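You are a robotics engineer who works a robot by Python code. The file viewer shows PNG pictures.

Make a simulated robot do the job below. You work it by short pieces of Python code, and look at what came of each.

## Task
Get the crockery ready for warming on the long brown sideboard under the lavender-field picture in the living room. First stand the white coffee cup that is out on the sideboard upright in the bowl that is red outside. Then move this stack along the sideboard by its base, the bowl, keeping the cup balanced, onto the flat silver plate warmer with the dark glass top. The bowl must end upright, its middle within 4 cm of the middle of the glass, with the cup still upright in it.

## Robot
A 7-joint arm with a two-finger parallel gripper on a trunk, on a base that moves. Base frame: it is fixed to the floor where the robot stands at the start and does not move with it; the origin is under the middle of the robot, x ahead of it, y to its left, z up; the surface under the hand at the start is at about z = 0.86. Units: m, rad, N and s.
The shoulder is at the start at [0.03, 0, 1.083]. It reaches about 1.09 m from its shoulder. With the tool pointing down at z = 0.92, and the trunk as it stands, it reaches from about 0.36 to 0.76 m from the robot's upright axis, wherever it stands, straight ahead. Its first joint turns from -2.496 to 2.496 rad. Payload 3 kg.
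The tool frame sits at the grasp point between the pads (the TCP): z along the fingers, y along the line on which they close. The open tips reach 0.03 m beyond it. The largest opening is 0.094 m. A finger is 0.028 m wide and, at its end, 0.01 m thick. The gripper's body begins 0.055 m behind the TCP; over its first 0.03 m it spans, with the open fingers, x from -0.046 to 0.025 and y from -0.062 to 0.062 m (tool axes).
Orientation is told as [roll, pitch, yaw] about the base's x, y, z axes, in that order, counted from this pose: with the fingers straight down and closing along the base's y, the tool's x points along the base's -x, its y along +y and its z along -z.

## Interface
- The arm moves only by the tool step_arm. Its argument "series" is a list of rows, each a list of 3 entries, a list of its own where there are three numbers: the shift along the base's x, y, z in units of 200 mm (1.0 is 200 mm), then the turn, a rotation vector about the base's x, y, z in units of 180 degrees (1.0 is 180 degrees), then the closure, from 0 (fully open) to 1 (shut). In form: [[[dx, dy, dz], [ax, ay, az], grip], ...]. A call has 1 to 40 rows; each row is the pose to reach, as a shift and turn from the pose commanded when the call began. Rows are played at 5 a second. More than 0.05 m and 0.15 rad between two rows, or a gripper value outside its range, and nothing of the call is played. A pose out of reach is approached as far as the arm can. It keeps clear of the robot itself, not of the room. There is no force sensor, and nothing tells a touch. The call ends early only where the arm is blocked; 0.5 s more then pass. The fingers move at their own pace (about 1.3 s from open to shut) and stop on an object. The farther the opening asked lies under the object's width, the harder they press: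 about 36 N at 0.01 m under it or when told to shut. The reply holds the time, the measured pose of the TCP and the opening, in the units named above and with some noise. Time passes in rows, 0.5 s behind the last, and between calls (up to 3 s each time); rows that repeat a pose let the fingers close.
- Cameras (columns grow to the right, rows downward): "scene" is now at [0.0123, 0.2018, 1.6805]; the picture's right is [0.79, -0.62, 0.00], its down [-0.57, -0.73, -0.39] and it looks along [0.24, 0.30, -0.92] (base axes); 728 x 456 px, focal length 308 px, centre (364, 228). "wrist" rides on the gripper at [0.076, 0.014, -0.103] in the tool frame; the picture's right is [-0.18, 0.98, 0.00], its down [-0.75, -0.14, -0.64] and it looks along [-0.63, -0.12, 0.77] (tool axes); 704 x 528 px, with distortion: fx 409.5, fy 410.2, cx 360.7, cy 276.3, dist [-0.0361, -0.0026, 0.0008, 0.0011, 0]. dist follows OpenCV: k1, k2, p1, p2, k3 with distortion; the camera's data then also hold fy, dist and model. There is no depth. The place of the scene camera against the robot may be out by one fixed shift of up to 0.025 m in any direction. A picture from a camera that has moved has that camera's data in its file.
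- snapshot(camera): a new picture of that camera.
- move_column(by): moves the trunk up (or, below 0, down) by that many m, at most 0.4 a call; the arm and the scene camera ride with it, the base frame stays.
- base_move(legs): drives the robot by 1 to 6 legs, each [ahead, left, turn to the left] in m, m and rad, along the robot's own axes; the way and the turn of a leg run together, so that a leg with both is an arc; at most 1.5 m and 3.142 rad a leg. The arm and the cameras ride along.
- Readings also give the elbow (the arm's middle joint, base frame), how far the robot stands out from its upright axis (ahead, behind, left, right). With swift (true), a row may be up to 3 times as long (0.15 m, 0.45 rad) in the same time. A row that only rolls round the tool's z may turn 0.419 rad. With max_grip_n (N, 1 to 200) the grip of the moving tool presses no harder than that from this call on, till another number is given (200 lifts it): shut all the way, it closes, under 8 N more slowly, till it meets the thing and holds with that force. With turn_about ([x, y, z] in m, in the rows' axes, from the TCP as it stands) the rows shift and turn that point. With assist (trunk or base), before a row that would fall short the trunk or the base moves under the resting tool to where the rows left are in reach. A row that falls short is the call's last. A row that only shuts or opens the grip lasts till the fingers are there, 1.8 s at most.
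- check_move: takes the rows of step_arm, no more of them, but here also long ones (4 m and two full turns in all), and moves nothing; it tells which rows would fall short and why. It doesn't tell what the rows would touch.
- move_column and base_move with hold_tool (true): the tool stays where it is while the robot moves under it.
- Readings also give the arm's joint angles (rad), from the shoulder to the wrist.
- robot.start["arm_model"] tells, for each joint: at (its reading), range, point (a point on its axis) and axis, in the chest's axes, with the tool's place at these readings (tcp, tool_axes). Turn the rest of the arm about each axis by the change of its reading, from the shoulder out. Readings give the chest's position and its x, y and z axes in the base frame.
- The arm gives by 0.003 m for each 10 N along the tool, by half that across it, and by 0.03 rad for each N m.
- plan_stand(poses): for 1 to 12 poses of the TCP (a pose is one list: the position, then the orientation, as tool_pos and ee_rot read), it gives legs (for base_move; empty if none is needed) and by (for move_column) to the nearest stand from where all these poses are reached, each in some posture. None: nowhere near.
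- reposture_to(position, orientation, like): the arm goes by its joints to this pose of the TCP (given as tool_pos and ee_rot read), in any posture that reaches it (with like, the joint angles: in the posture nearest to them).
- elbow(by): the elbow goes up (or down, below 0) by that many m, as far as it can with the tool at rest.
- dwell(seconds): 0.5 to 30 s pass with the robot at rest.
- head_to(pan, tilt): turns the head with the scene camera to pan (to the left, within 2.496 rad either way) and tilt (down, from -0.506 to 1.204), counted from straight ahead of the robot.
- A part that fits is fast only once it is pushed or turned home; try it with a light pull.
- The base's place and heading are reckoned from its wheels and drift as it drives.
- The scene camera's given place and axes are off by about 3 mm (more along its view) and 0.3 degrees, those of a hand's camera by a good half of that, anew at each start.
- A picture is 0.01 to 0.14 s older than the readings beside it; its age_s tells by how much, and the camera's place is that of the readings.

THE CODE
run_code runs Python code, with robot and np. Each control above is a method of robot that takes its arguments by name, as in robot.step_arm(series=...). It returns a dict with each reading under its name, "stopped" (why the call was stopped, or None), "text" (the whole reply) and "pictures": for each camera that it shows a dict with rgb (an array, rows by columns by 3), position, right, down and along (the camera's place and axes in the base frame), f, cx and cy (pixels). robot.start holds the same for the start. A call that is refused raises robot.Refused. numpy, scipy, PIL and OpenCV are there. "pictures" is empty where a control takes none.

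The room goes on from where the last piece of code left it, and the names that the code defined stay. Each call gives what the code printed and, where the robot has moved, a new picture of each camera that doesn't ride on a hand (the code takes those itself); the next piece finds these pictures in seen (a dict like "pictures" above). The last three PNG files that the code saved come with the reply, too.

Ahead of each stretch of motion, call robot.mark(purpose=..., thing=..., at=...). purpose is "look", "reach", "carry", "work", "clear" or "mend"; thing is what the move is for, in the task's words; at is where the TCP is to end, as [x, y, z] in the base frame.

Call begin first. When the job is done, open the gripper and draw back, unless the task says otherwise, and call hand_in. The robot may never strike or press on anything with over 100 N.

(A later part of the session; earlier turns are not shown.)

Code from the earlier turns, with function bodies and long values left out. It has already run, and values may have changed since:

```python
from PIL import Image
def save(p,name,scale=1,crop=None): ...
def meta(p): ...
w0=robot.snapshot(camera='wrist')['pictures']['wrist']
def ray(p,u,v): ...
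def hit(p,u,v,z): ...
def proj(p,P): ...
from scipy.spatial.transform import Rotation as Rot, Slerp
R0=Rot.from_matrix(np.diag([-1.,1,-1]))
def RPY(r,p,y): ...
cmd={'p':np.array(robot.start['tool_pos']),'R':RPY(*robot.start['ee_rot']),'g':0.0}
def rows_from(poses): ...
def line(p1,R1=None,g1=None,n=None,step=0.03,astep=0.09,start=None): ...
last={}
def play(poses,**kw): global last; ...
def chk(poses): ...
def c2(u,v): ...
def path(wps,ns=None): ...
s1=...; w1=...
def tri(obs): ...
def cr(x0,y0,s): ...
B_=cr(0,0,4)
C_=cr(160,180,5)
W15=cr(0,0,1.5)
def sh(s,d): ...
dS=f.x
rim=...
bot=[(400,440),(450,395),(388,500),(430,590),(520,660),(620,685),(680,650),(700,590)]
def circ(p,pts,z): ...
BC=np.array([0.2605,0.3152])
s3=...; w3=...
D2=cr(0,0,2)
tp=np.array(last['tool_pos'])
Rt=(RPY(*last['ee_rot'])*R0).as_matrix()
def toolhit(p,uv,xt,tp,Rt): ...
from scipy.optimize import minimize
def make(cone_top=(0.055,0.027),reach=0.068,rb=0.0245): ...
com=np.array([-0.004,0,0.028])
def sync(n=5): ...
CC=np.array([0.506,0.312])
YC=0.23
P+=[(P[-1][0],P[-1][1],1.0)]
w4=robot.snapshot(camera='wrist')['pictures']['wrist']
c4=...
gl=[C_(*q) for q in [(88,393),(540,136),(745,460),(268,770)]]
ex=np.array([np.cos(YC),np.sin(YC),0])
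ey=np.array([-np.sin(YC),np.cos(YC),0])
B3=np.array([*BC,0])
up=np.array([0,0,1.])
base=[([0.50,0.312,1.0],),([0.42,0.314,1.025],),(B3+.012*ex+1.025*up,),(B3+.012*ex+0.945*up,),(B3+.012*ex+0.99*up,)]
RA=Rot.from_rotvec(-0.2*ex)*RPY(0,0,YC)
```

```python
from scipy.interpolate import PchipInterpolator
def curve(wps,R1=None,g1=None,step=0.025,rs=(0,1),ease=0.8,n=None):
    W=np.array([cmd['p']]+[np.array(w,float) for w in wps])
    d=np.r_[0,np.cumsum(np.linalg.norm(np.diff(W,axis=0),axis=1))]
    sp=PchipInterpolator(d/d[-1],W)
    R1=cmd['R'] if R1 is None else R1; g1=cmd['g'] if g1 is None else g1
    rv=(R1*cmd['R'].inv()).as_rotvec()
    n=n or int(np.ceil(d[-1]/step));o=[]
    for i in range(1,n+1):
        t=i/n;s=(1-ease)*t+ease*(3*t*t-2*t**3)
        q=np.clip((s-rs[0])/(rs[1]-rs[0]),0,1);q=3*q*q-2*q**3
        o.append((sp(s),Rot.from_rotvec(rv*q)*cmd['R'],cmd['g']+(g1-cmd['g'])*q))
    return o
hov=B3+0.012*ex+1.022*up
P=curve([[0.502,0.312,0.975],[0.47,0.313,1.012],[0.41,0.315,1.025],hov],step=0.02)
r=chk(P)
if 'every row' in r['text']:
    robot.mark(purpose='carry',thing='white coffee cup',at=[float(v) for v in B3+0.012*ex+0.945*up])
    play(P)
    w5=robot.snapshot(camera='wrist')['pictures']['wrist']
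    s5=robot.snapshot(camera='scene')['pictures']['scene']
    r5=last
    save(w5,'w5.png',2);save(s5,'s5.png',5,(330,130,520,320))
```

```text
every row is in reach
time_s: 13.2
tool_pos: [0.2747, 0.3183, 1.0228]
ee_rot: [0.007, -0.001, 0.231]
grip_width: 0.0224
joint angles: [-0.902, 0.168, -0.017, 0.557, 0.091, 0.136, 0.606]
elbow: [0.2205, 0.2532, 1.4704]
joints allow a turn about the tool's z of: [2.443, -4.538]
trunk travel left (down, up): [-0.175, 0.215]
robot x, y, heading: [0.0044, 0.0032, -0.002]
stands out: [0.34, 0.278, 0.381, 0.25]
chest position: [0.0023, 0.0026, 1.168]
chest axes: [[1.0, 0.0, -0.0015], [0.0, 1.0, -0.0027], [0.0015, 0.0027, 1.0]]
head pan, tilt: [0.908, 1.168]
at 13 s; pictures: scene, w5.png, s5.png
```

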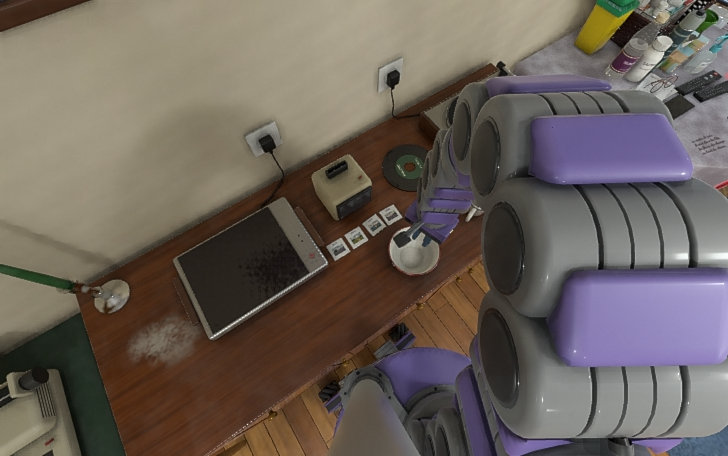

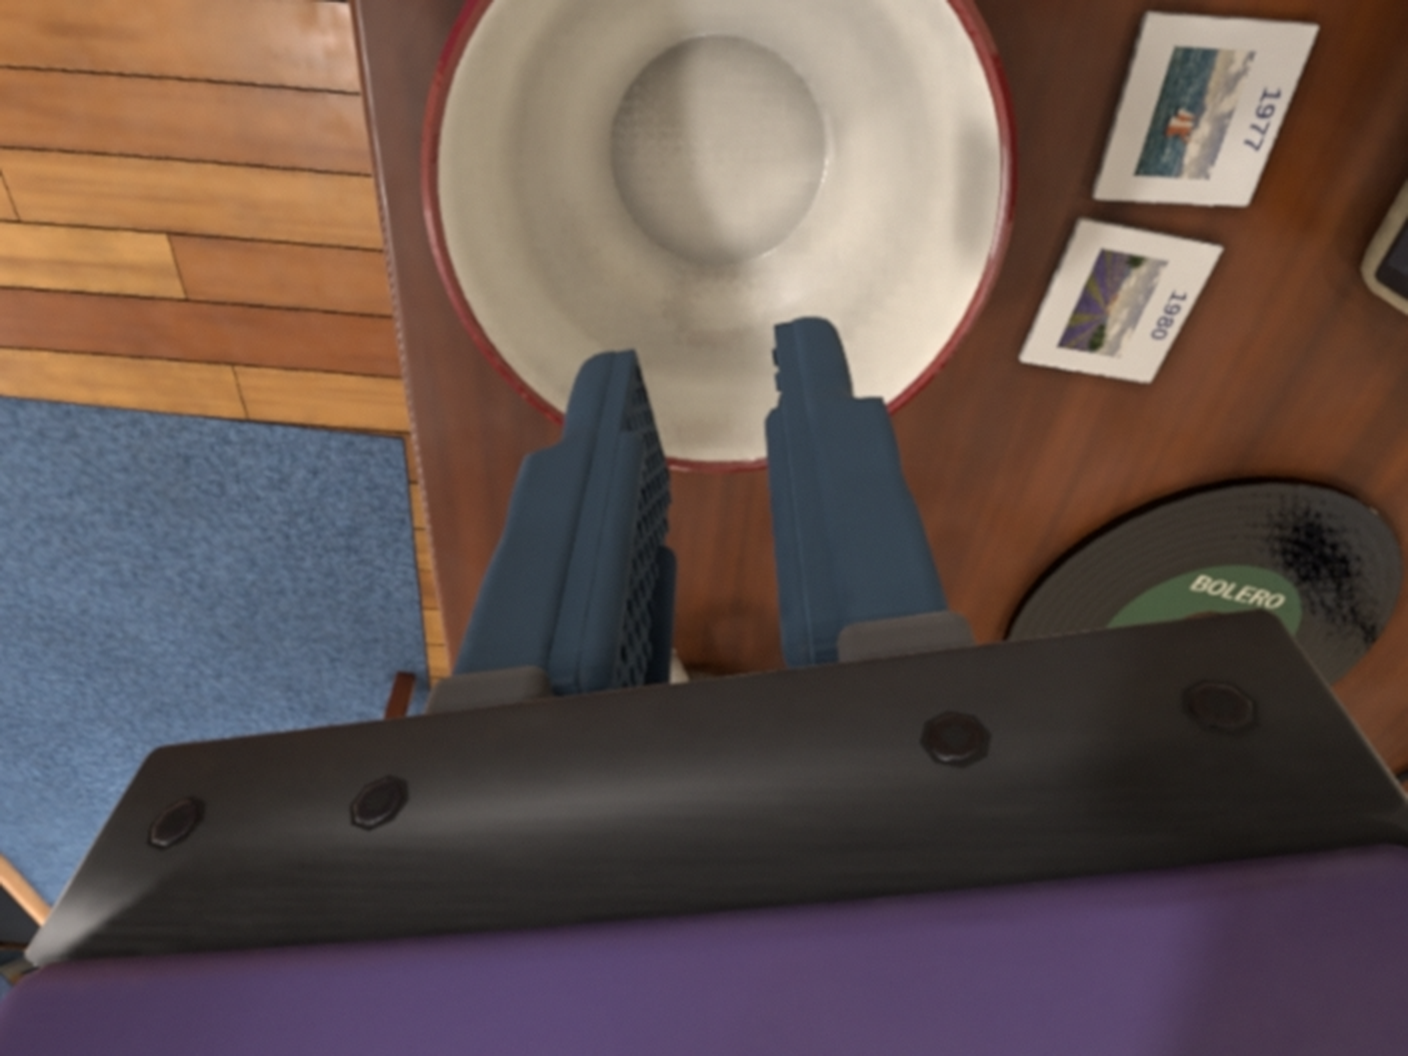

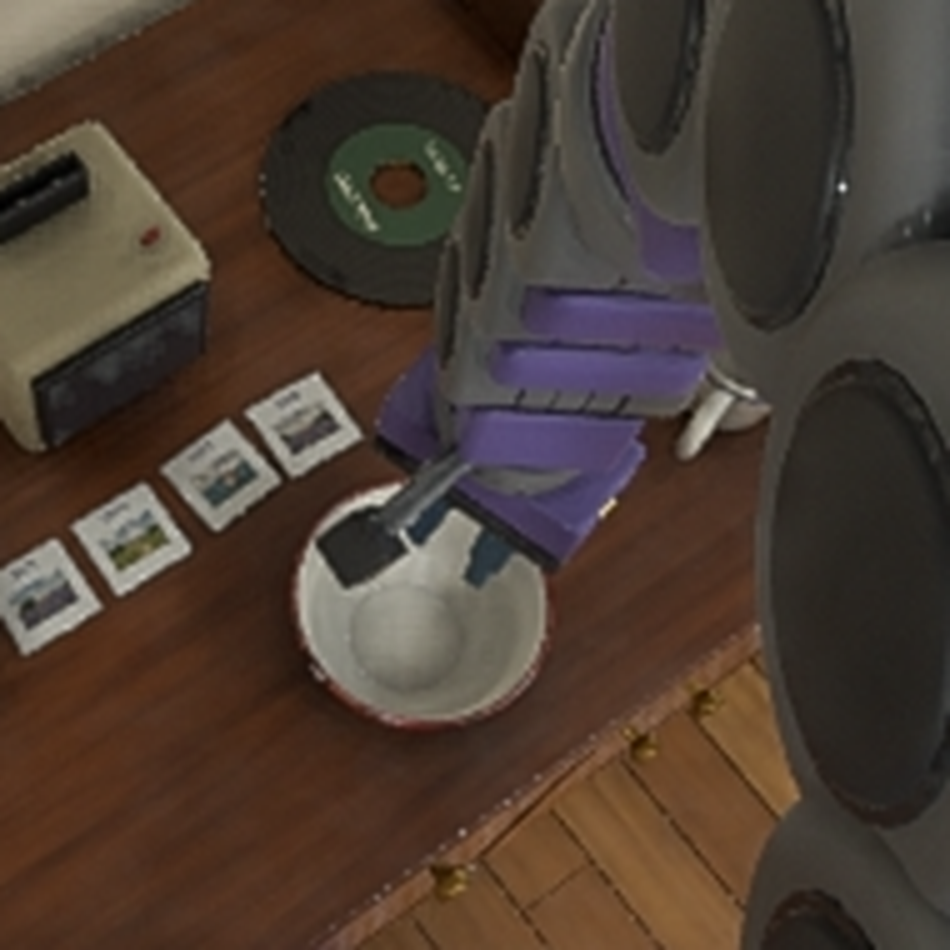

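```python
print(len(P))
r=robot.snapshot(camera='wrist');print(r['text']);w6=r['pictures']['wrist']
r=robot.snapshot(camera='scene');print(r['text']);s6=r['pictures']['scene']
save(w6,'w6.png',2)
a=Image.fromarray(s3['rgb']).crop((445,180,505,235)).resize((720,660),Image.LANCZOS);b=Image.fromarray(s6['rgb']).crop((445,180,505,235)).resize((720,660),Image.LANCZOS)
c=Image.new('RGB',(1440,660));c.paste(a,(0,0));c.paste(b,(720,0));c.save('a.png')
tp5=np.array(r5['tool_pos']);Rt5=(RPY(*r5['ee_rot'])*R0).as_matrix()
for q in [(636,352),(775,325)]: print(toolhit(w5,D2(*q),.0145,tp5,Rt5))
for q in [(440,388),(993,288)]: print(toolhit(w3,D2(*q),.0145,tp,Rt))
for q in [(514,374),(908,302)]: print(toolhit(w5,D2(*q),.0145,tp5,Rt5))
```

```text
15
taken
taken
[ 0.0145 -0.0134  0.0322]
[0.0145 0.0118 0.0333]
[ 0.0145 -0.049   0.0298]
[0.0145 0.0501 0.0312]
[ 0.0145 -0.0364  0.0321]
[0.0145 0.0351 0.0334]
at 14 s; pictures: w6.png, a.png
```

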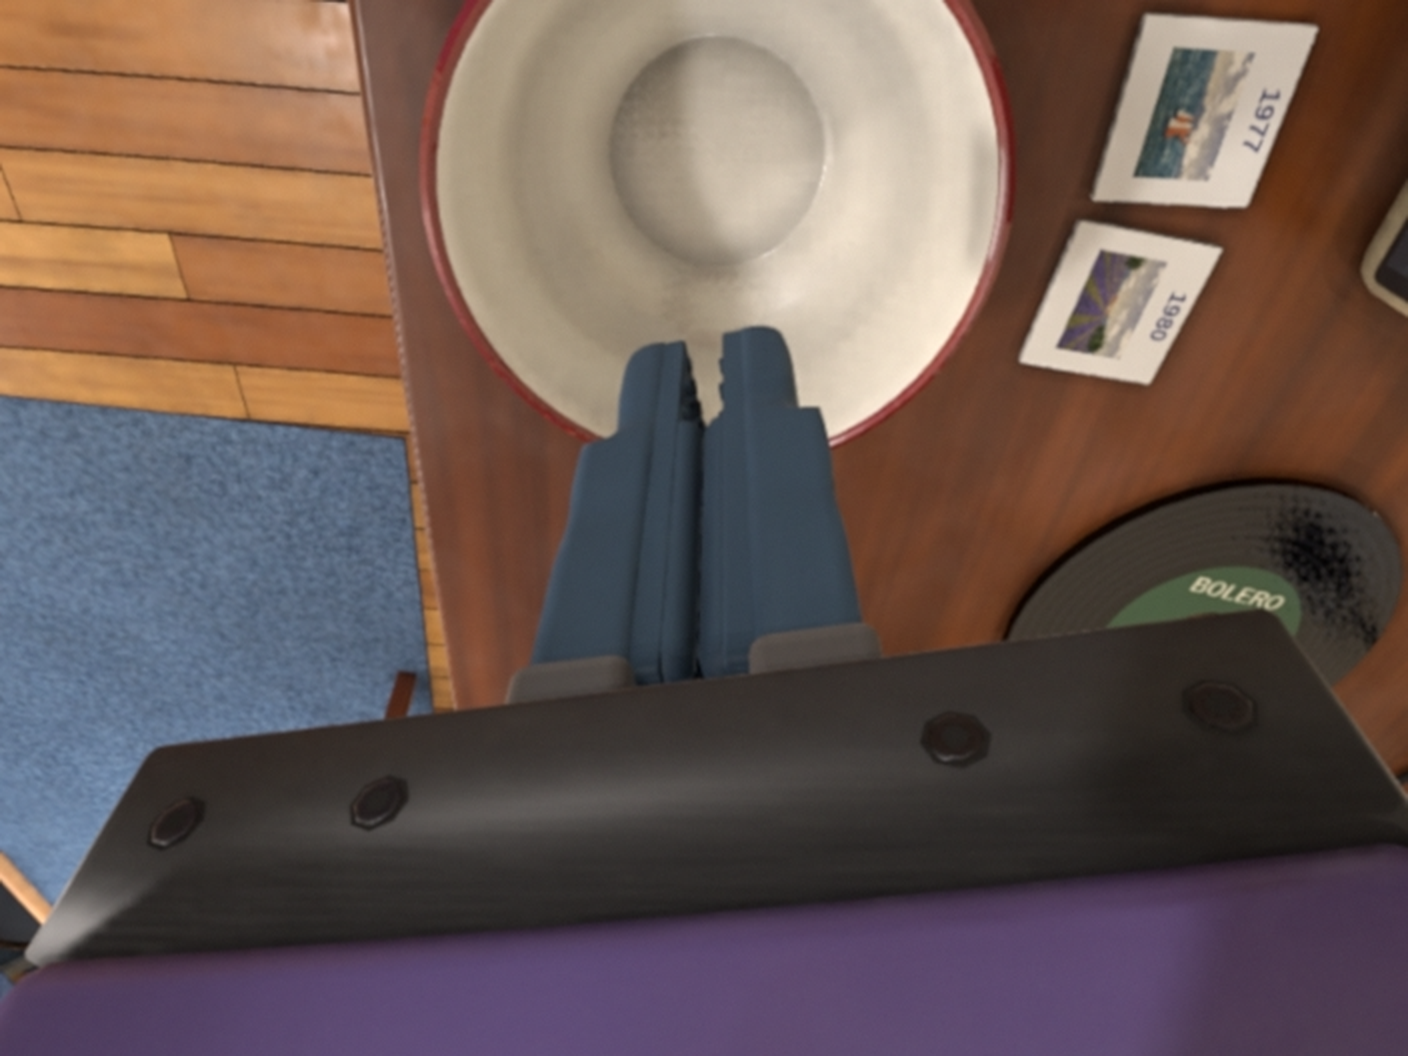

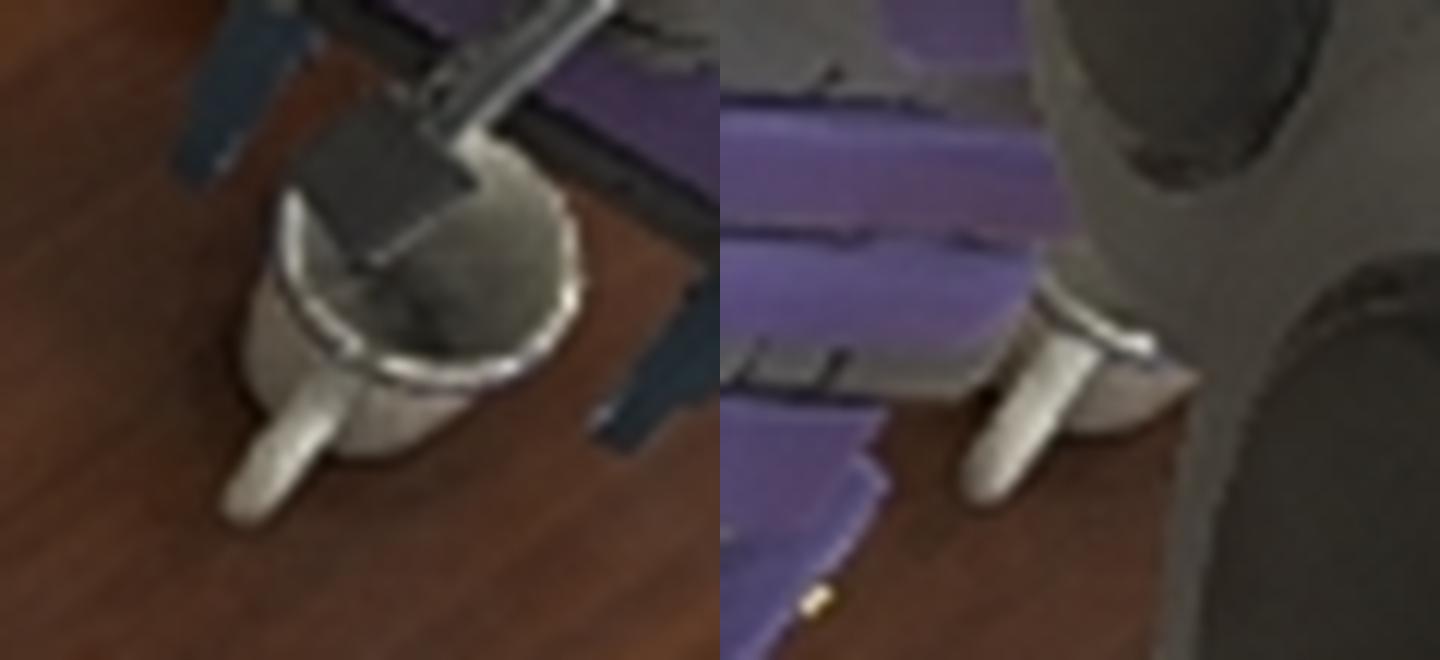

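```python
def gam(p,crop,s,g=0.55):
    im=(255*(p['rgb']/255.)**g).astype(np.uint8);im=Image.fromarray(im).crop(crop);return im.resize((im.width*s,im.height*s),Image.LANCZOS)
gam(w6,(270,150,440,350),6).save('a.png')
gam(w3,(470,125,690,330),5).save('b.png')
gam(w3,(60,180,260,380),5).save('c.png')
b6=[D2(*q) for q in [(462,0),(428,90),(420,190),(445,300),(505,385),(580,440),(845,445),(930,380),(995,280),(1015,170),(1003,70),(972,0)]]
b6i=[D2(*q) for q in [(490,0),(447,90),(437,190),(460,290),(515,375),(590,432),(835,436),(918,370),(980,272),(998,170),(985,70),(948,0)]]
f6=[D2(*q) for q in [(611,150),(640,70),(715,36),(795,70),(826,150),(795,232),(718,265),(640,232)]]
for z in [.925,.93,.935]: print(z,circ(w6,b6,z),circ(w6,b6i,z)[0],circ(w1,[B_(*q) for q in rim],z)[0])
for z in [.864,.868,.872,.876]: print(z,circ(w6,f6,z),circ(w1,[B_(*q) for q in bot],z)[0])
for a,b in [((1008,188),(1143,14)),((1273,124),(1318,24)),((1338,408),(1249,208)),((1098,462),(1092,200)),((1368,705),(1151,385)),((1140,718),(1018,361))]: print(tri([(w1,B_(*a)),(w6,D2(*b))]))
```

```text
0.925 (array([0.263 , 0.3174, 0.0711]), np.float64(0.00032254162817180686)) [0.2626 0.3175 0.067 ] [0.2627 0.3104 0.0695]
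0.93 (array([0.2613, 0.3173, 0.0693]), np.float64(0.0003145182045854391)) [0.261  0.3174 0.0653] [0.261  0.3143 0.0682]
0.935 (array([0.2597, 0.3172, 0.0676]), np.float64(0.000306494780999073)) [0.2593 0.3173 0.0636] [0.2594 0.3182 0.0669]
0.864 (array([0.2621, 0.3178, 0.0323]), np.float64(0.00021122456853191502)) [0.2608 0.3143 0.0316]
0.868 (array([0.2611, 0.3178, 0.0318]), np.float64(0.0002079997659589042)) [0.2598 0.3167 0.0312]
0.872 (array([0.2601, 0.3177, 0.0313]), np.float64(0.0002047749633858936)) [0.2587 0.3192 0.0309]
0.876 (array([0.2591, 0.3176, 0.0308]), np.float64(0.00020155016081288028)) [0.2577 0.3217 0.0305]
(array([0.2175, 0.4318, 0.8659]), [np.float64(0.000178028146294478), np.float64(0.00017802814629447382)])
(array([0.2164, 0.4815, 0.8668]), [np.float64(0.00026007775682468625), np.float64(0.00026007775682469205)])
(array([0.2658, 0.482 , 0.8691]), [np.float64(4.900570928424623e-05), np.float64(4.900570928429446e-05)])
(array([0.2671, 0.4328, 0.8674]), [np.float64(0.00016267624731661367), np.float64(0.00016267624731664505)])
(array([0.3278, 0.4742, 0.8686]), [np.float64(8.548515832059642e-05), np.float64(8.548515832065175e-05)])
(array([0.3217, 0.4245, 0.8677]), [np.float64(0.0002029799720572805), np.float64(0.00020297997205707356)])
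at 14 s; pictures: a.png, b.png, c.png
```

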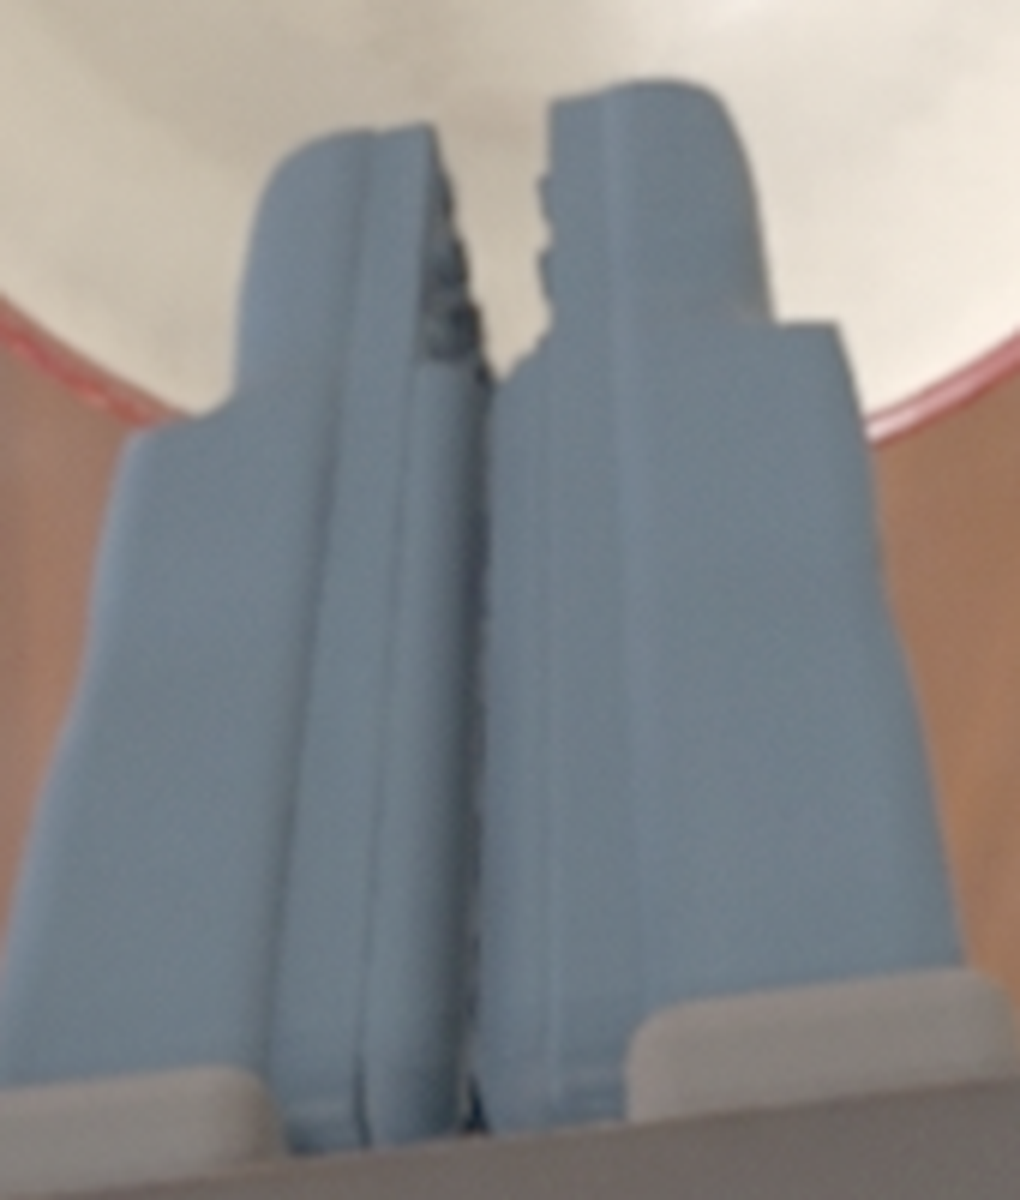

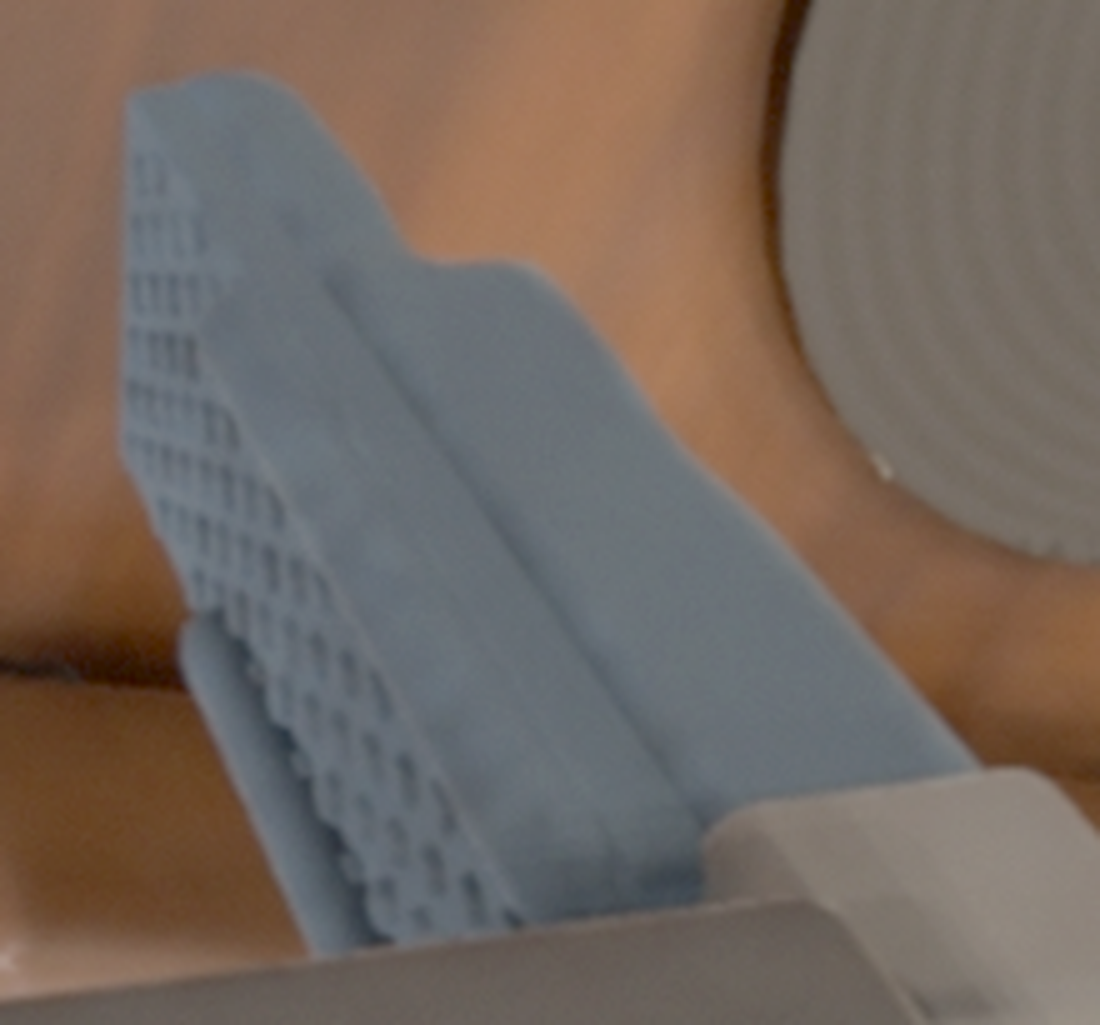

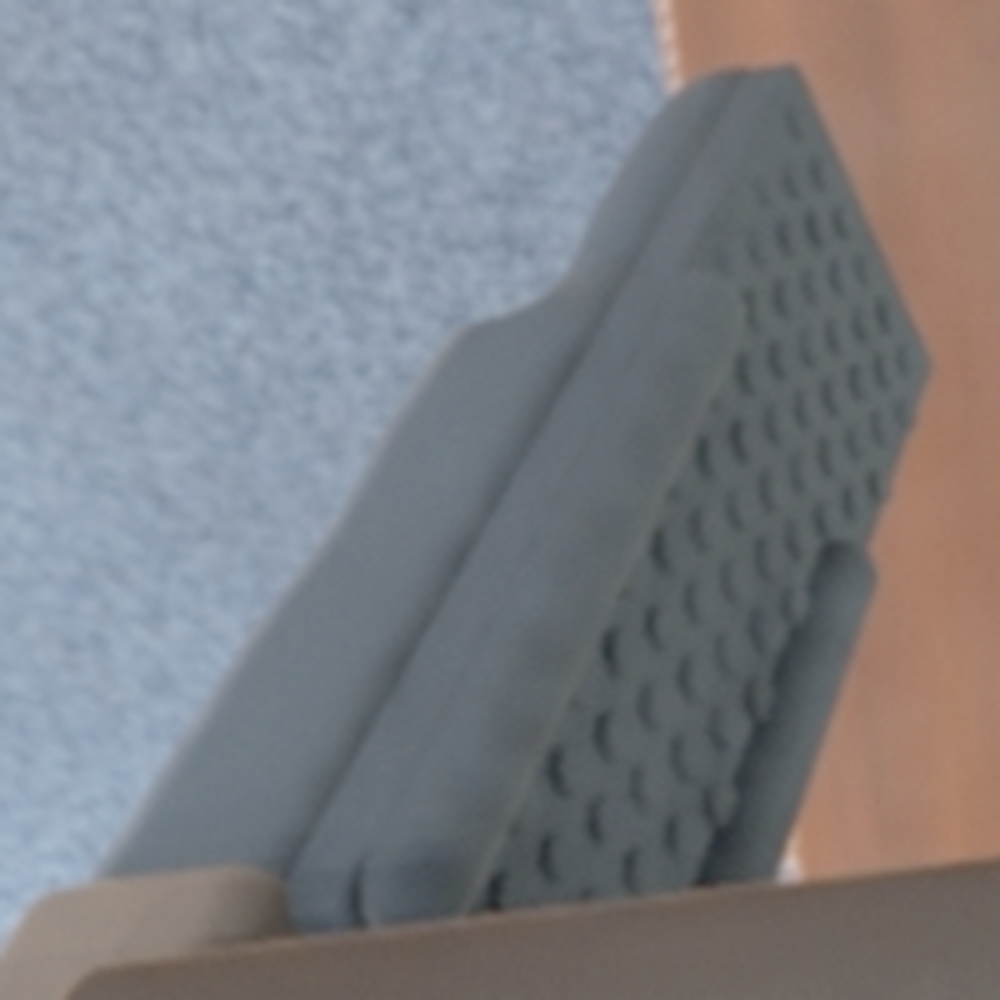

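```python
E1=cr(470,125,5);E2=cr(60,180,5);E3=cr(270,150,6)
for xt in [.012,.0145]:
    print(xt)
    for q in [(128,97),(235,275),(200,335),(520,915),(410,250),(535,265)]: print(' R',q,toolhit(w3,E1(*q),xt,tp,Rt))
    for q in [(552,102),(552,335),(495,390),(480,1000),(655,80),(770,320),(835,325),(960,960)]: print(' C',q,toolhit(w6,E3(*q),xt,tp5,Rt5))
for q in [(122,450),(215,612),(180,655),(310,950)]: print(' Rfar',q,toolhit(w3,E1(*q),-.013,tp,Rt))
# cup's present place from the scene picture: handle tip shift
F_=cr(445,180,12)
a=hit(sh(s3,dS),*F_(243,520),.888);b=hit(sh(s6,dS),*F_(985-720,498),.888);print(a,b,b-a)
a=hit(sh(s3,dS),*F_(345,372),.92);b=hit(sh(s6,dS),*F_(1083-720,333),.92);print(a,b,b-a)
```

```text
0.012
 R (128, 97) [0.012  0.0512 0.0365]
 R (235, 275) [0.012  0.0507 0.0092]
 R (200, 335) [0.012  0.0469 0.003 ]
 R (520, 915) [ 0.012   0.0463 -0.045 ]
 R (410, 250) [0.012  0.0609 0.0089]
 R (535, 265) [0.012  0.0666 0.005 ]
 C (552, 102) [0.012  0.0028 0.0387]
 C (552, 335) [0.012  0.0027 0.0105]
 C (495, 390) [ 0.012  -0.0003  0.0059]
 C (480, 1000) [ 0.012  -0.0002 -0.0379]
 C (655, 80) [0.012  0.0092 0.0393]
 C (770, 320) [0.012  0.0141 0.0084]
 C (835, 325) [0.012  0.0173 0.0068]
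 C (960, 960) [ 0.012   0.0177 -0.0391]
0.0145
 R (128, 97) [0.0145 0.0497 0.031 ]
 R (235, 275) [0.0145 0.0493 0.0048]
 R (200, 335) [ 0.0145  0.0456 -0.0012]
 R (520, 915) [ 0.0145  0.0451 -0.0473]
 R (410, 250) [0.0145 0.0591 0.0045]
 R (535, 265) [0.0145 0.0646 0.0007]
 C (552, 102) [0.0145 0.0032 0.0333]
 C (552, 335) [0.0145 0.0031 0.0061]
 C (495, 390) [0.0145 0.0003 0.0017]
 C (480, 1000) [ 0.0145  0.0004 -0.0404]
 C (655, 80) [0.0145 0.0094 0.0338]
 C (770, 320) [0.0145 0.0141 0.0041]
 C (835, 325) [0.0145 0.0172 0.0026]
 C (960, 960) [ 0.0145  0.0176 -0.0416]
 Rfar (122, 450) [-0.013   0.0496  0.0299]
 Rfar (215, 612) [-0.013   0.0505  0.0087]
 Rfar (180, 655) [-0.013   0.0471  0.0047]
 Rfar (310, 950) [-0.013   0.047  -0.0227]
[0.4417 0.2934 0.888 ] [0.4494 0.2947 0.888 ] [0.0077 0.0012 0.    ]
[0.4692 0.3013 0.92  ] [0.4794 0.3062 0.92  ] [0.0102 0.0049 0.    ]
at 14 s; pictures: none, as the robot has not moved
```

```python
BC=np.array([0.2602,0.3174]);B3=np.array([*BC,0])
CC=np.array([0.515,0.3145]);C3=np.array([*CC,0])
off=np.array([0.002,0.0005,0.001])  # measured minus commanded
P=curve([[0.40,0.312,1.015],C3-0.03*ex+0.985*up-off],g1=0.0,rs=(0,0.3),step=0.025)
r=chk(P)
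if 'every row' in r['text']:
    robot.mark(purpose='mend',thing='white coffee cup',at=[0.515,0.3145,0.921])
    play(P,max_grip_n=200)
    w7=robot.snapshot(camera='wrist')['pictures']['wrist']
    save(w7,'w7.png',2)
```

```text
every row is in reach
time_s: 16.3
tool_pos: [0.4873, 0.3068, 0.9836]
ee_rot: [0.007, 0.003, 0.239]
grip_width: 0.0937
joint angles: [-0.623, 0.295, 0.038, 0.38, -0.061, 0.244, 0.372]
elbow: [0.3719, 0.2239, 1.4054]
joints allow a turn about the tool's z of: [2.793, -3.491]
trunk travel left (down, up): [-0.175, 0.215]
robot x, y, heading: [0.0045, 0.0032, -0.002]
stands out: [0.553, 0.278, 0.372, 0.25]
chest position: [0.0033, 0.0034, 1.1672]
chest axes: [[1.0, 0.0, -0.0023], [0.0, 1.0, -0.0028], [0.0023, 0.0028, 1.0]]
head pan, tilt: [0.908, 1.168]
at 16 s; pictures: scene, w7.png
```

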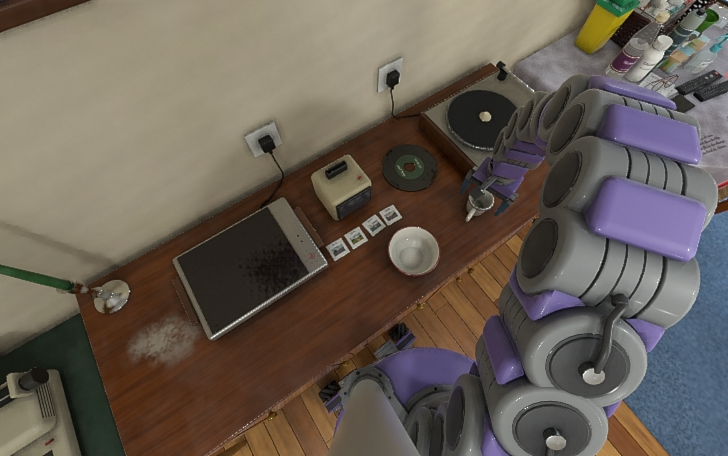

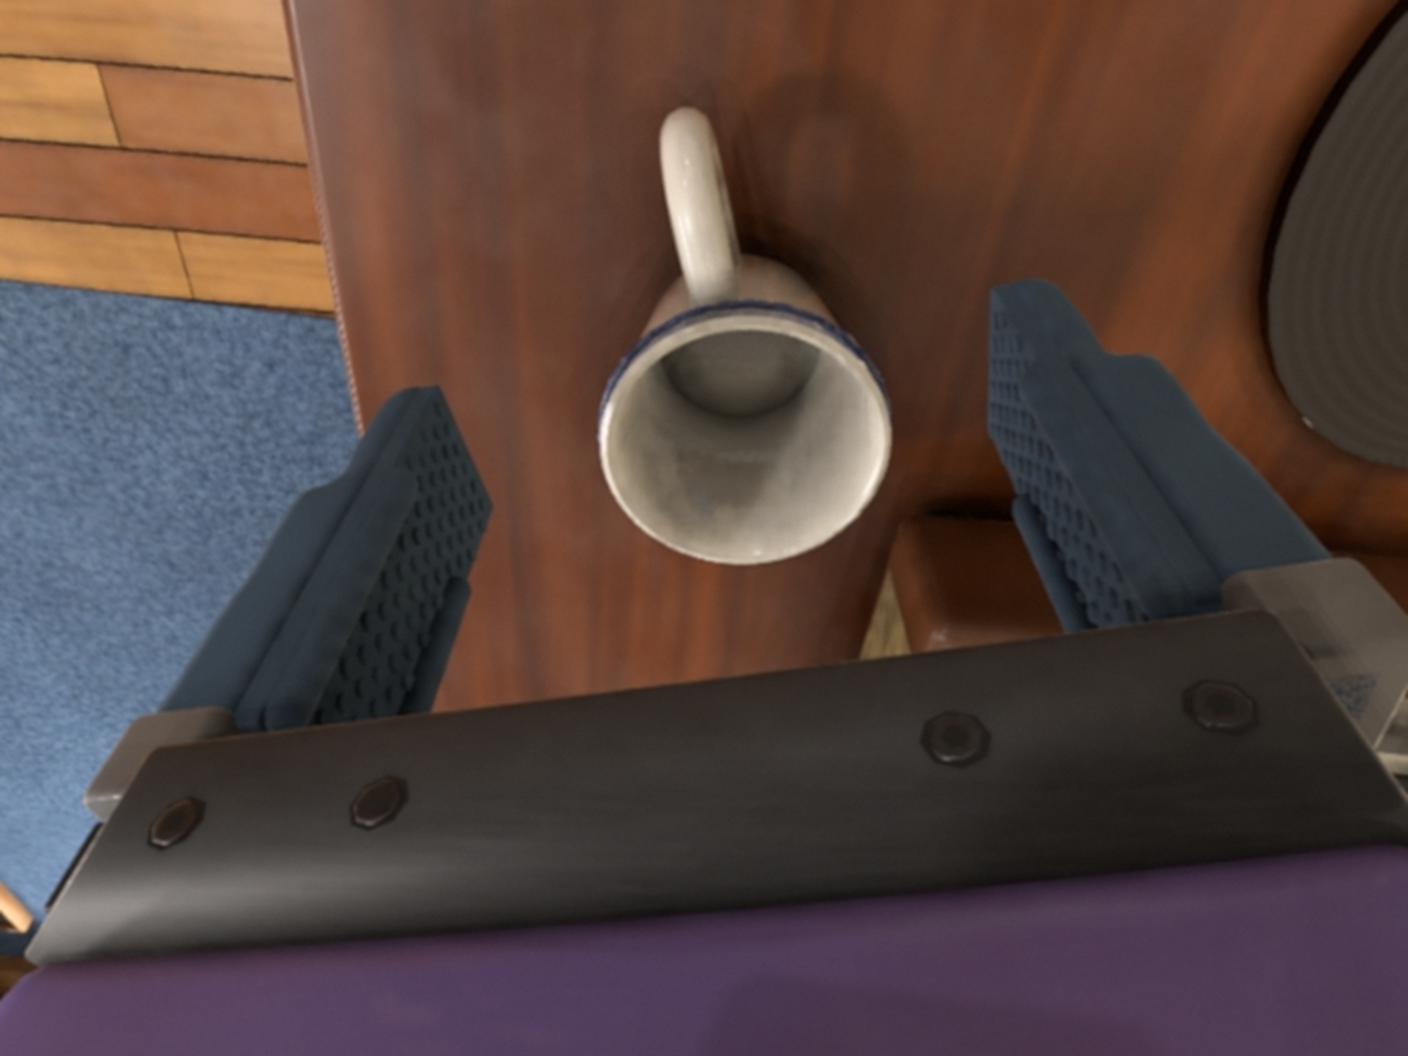

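```python
c7=[D2(*q) for q in [(599,440),(617,500),(670,547),(745,565),(820,547),(872,495),(892,435),(872,372),(820,328),(750,311),(680,326),(625,372)]]
for z in [.923,.925,.927]: print(z,circ(w7,c7,z))
c=circ(w7,c7,.9255)[0][:2]
print(np.degrees(np.arctan2(*(hit(w7,*D2(685,107),.893)[:2]-c)[::-1])),np.linalg.norm(hit(w7,*D2(685,107),.893)[:2]-c))
print(cmd['p'],last['tool_pos'])
```

```text
0.923 (array([0.5144, 0.3142, 0.0348]), np.float64(0.0003675734256412989))
0.925 (array([0.5131, 0.314 , 0.0344]), np.float64(0.0003631260762687356))
0.927 (array([0.5119, 0.3139, 0.034 ]), np.float64(0.00035867872689619463))
-165.52942064211032 0.06835048961427458
[0.4838 0.3072 0.984 ] [0.4873, 0.3068, 0.9836]
at 16 s; pictures: none, as the robot has not moved
```

```python
CC=np.array([0.5128,0.314]);C3=np.array([*CC,0])
off=np.array([0.0027,0.0004,0.0004])
P=line(C3-0.001*ex+0.921*up-off,g1=0.06,n=6)
P+=[(P[-1][0],P[-1][1],0.06),(P[-1][0],P[-1][1],1.0)]
robot.mark(purpose='mend',thing='white coffee cup',at=[0.512,0.314,0.921])
r8=play(P,max_grip_n=30)
w8=robot.snapshot(camera='wrist')['pictures']['wrist']
save(w8,'w8.png',1.5)
if 0.06<r8['grip_width']<0.074:
    robot.mark(purpose='carry',thing='white coffee cup',at=[0.272,0.32,0.931])
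    r9=play(line(cmd['p']+0.028*up,n=4))
    w9=robot.snapshot(camera='wrist')['pictures']['wrist']
    save(w9,'w9.png',1.5)
```

```text
time_s: 19.3
tool_pos: [0.5083, 0.313, 0.9203]
ee_rot: [0.001, -0.003, 0.239]
grip_width: 0.0695
joint angles: [-0.618, 0.356, 0.04, 0.347, -0.058, 0.227, 0.353]
elbow: [0.3999, 0.2397, 1.3435]
joints allow a turn about the tool's z of: [2.618, -3.316]
trunk travel left (down, up): [-0.175, 0.215]
robot x, y, heading: [0.0044, 0.0032, -0.002]
stands out: [0.575, 0.278, 0.377, 0.25]
chest position: [0.0035, 0.0035, 1.1672]
chest axes: [[1.0, 0.0, -0.0026], [0.0, 1.0, -0.0029], [0.0026, 0.0029, 1.0]]
head pan, tilt: [0.908, 1.168]
time_s: 20.6
tool_pos: [0.5107, 0.3144, 0.9497]
ee_rot: [0.001, -0.004, 0.239]
grip_width: 0.0695
joint angles: [-0.614, 0.335, 0.037, 0.349, -0.056, 0.243, 0.354]
elbow: [0.395, 0.2359, 1.3715]
joints allow a turn about the tool's z of: [2.618, -3.316]
trunk travel left (down, up): [-0.175, 0.215]
robot x, y, heading: [0.0044, 0.0032, -0.002]
stands out: [0.575, 0.278, 0.378, 0.25]
chest position: [0.0035, 0.0034, 1.1672]
chest axes: [[1.0, 0.0, -0.0026], [0.0, 1.0, -0.0029], [0.0026, 0.0029, 1.0]]
head pan, tilt: [0.908, 1.168]
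at 21 s; pictures: scene, w8.png, w9.png
```

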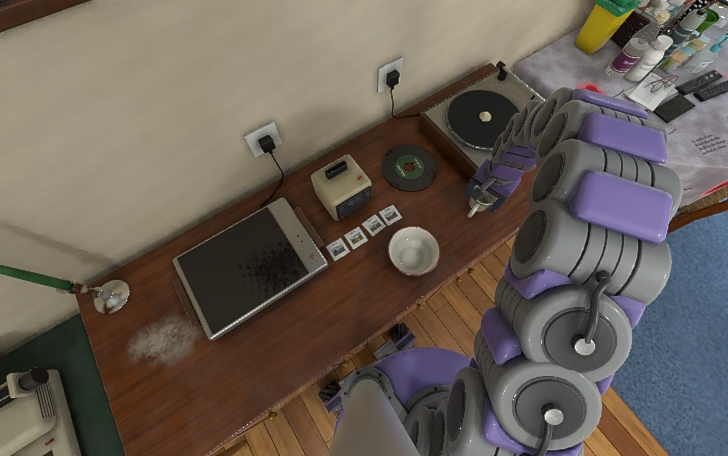

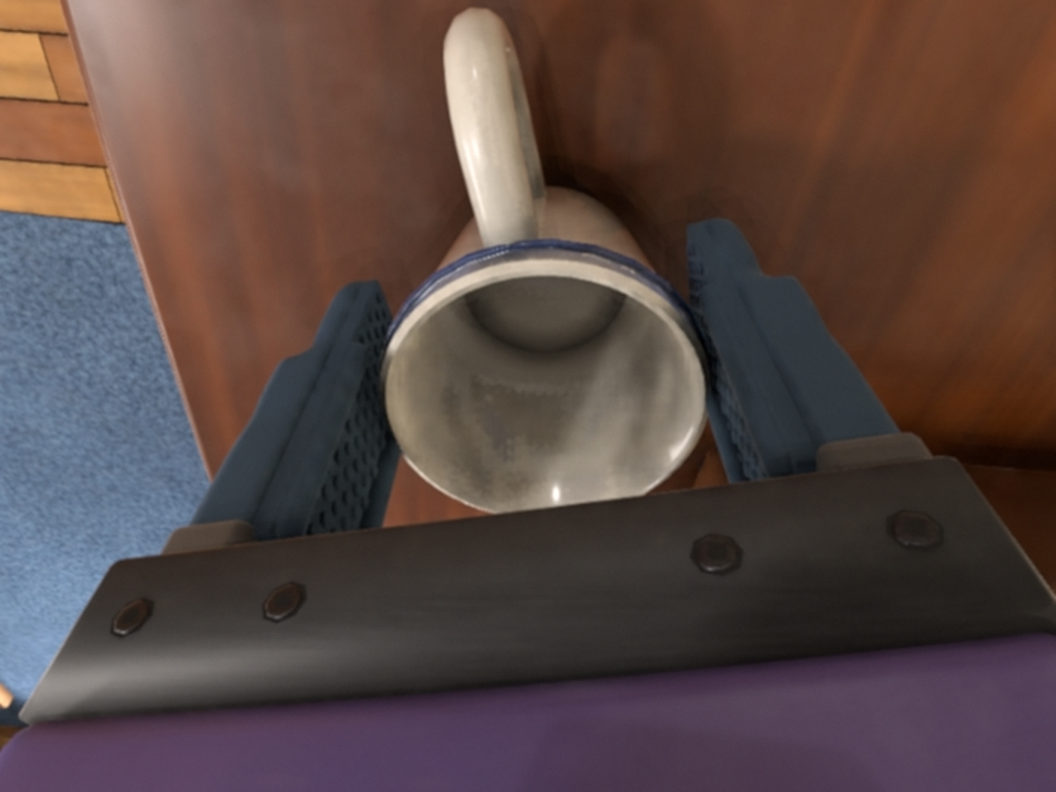

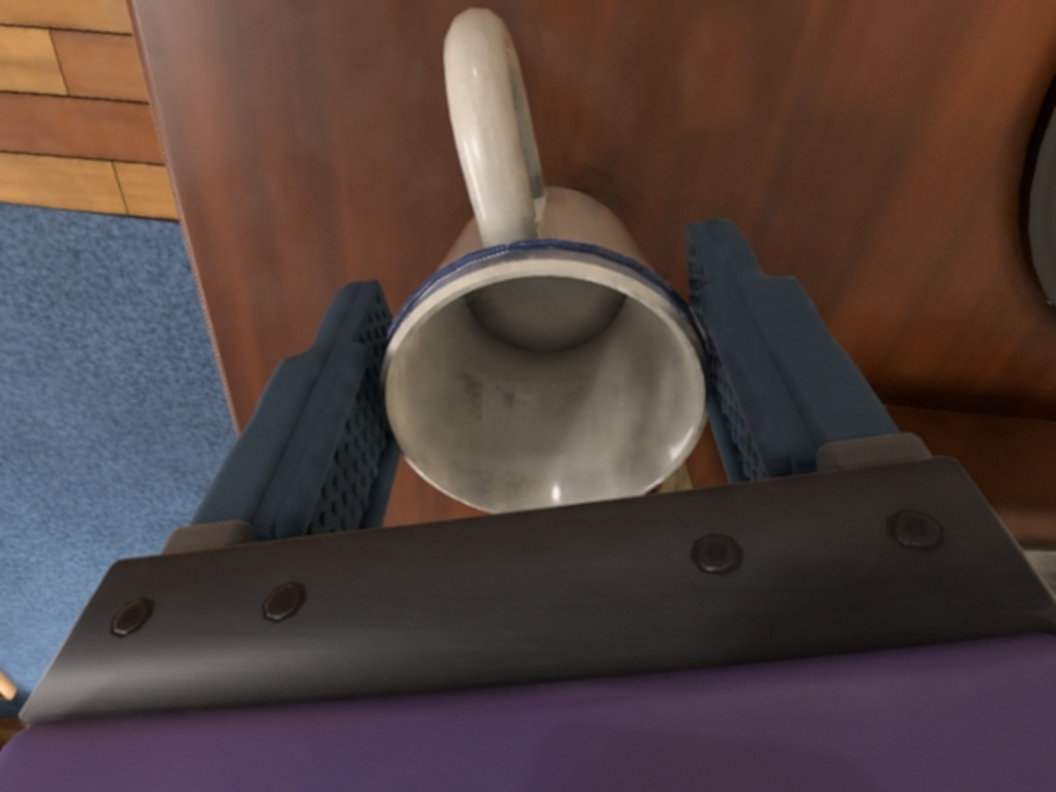

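```python
c8=[W15(*q) for q in [(385,385),(400,448),(450,495),(495,512),(650,490),(695,440),(706,385),(685,325),(625,280),(545,259),(470,273),(410,320)]]
for z in [.923,.9255,.928]:
    c,e=circ(w8,c8,z);print(z,c,e,'rel TCP',(np.r_[c[:2],z]-r8['tool_pos'])@np.c_[ex,ey,up])
print(np.degrees(np.arctan2(*(hit(w8,*W15(475,8),.893)[:2]-circ(w8,c8,.9255)[0][:2])[::-1])),np.linalg.norm(hit(w8,*W15(475,8),.893)[:2]-circ(w8,c8,.9255)[0][:2]))
off=np.array([0.0015,0.0003,0.0003])
hov=B3+0.009*ex+1.005*up-off
P=curve([[0.495,0.314,0.985],[0.45,0.315,1.006],[0.39,0.317,1.01],hov],step=0.02)
r=chk(P)
if 'every row' in r['text']:
    r10=play(P)
    w10=robot.snapshot(camera='wrist')['pictures']['wrist']
    s10=robot.snapshot(camera='scene')['pictures']['scene']
    save(w10,'w10.png',2);save(s10,'s10.png',8,(370,180,490,300))
```

```text
0.923 [0.5148 0.3152 0.0344] 0.0004196042982920175 rel TCP [0.0068 0.0007 0.0027]
0.9255 [0.5127 0.3151 0.0335] 0.00040916638042405514 rel TCP [0.0048 0.001  0.0052]
0.928 [0.5106 0.3149 0.0327] 0.000398728462556094 rel TCP [0.0027 0.0014 0.0077]
-166.13234757552033 0.06880058387640332
every row is in reach
time_s: 23.8
tool_pos: [0.2687, 0.3188, 1.0048]
ee_rot: [0.006, -0.002, 0.231]
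grip_width: 0.0695
joint angles: [-0.918, 0.18, -0.016, 0.562, 0.094, 0.115, 0.613]
elbow: [0.2215, 0.2592, 1.4562]
joints allow a turn about the tool's z of: [2.618, -4.538]
trunk travel left (down, up): [-0.175, 0.215]
robot x, y, heading: [0.0044, 0.0032, -0.002]
stands out: [0.333, 0.278, 0.382, 0.25]
chest position: [0.0024, 0.0033, 1.1673]
chest axes: [[1.0, 0.0, -0.0015], [0.0, 1.0, -0.0029], [0.0015, 0.0029, 1.0]]
head pan, tilt: [0.908, 1.168]
at 24 s; pictures: scene, w10.png, s10.png
```

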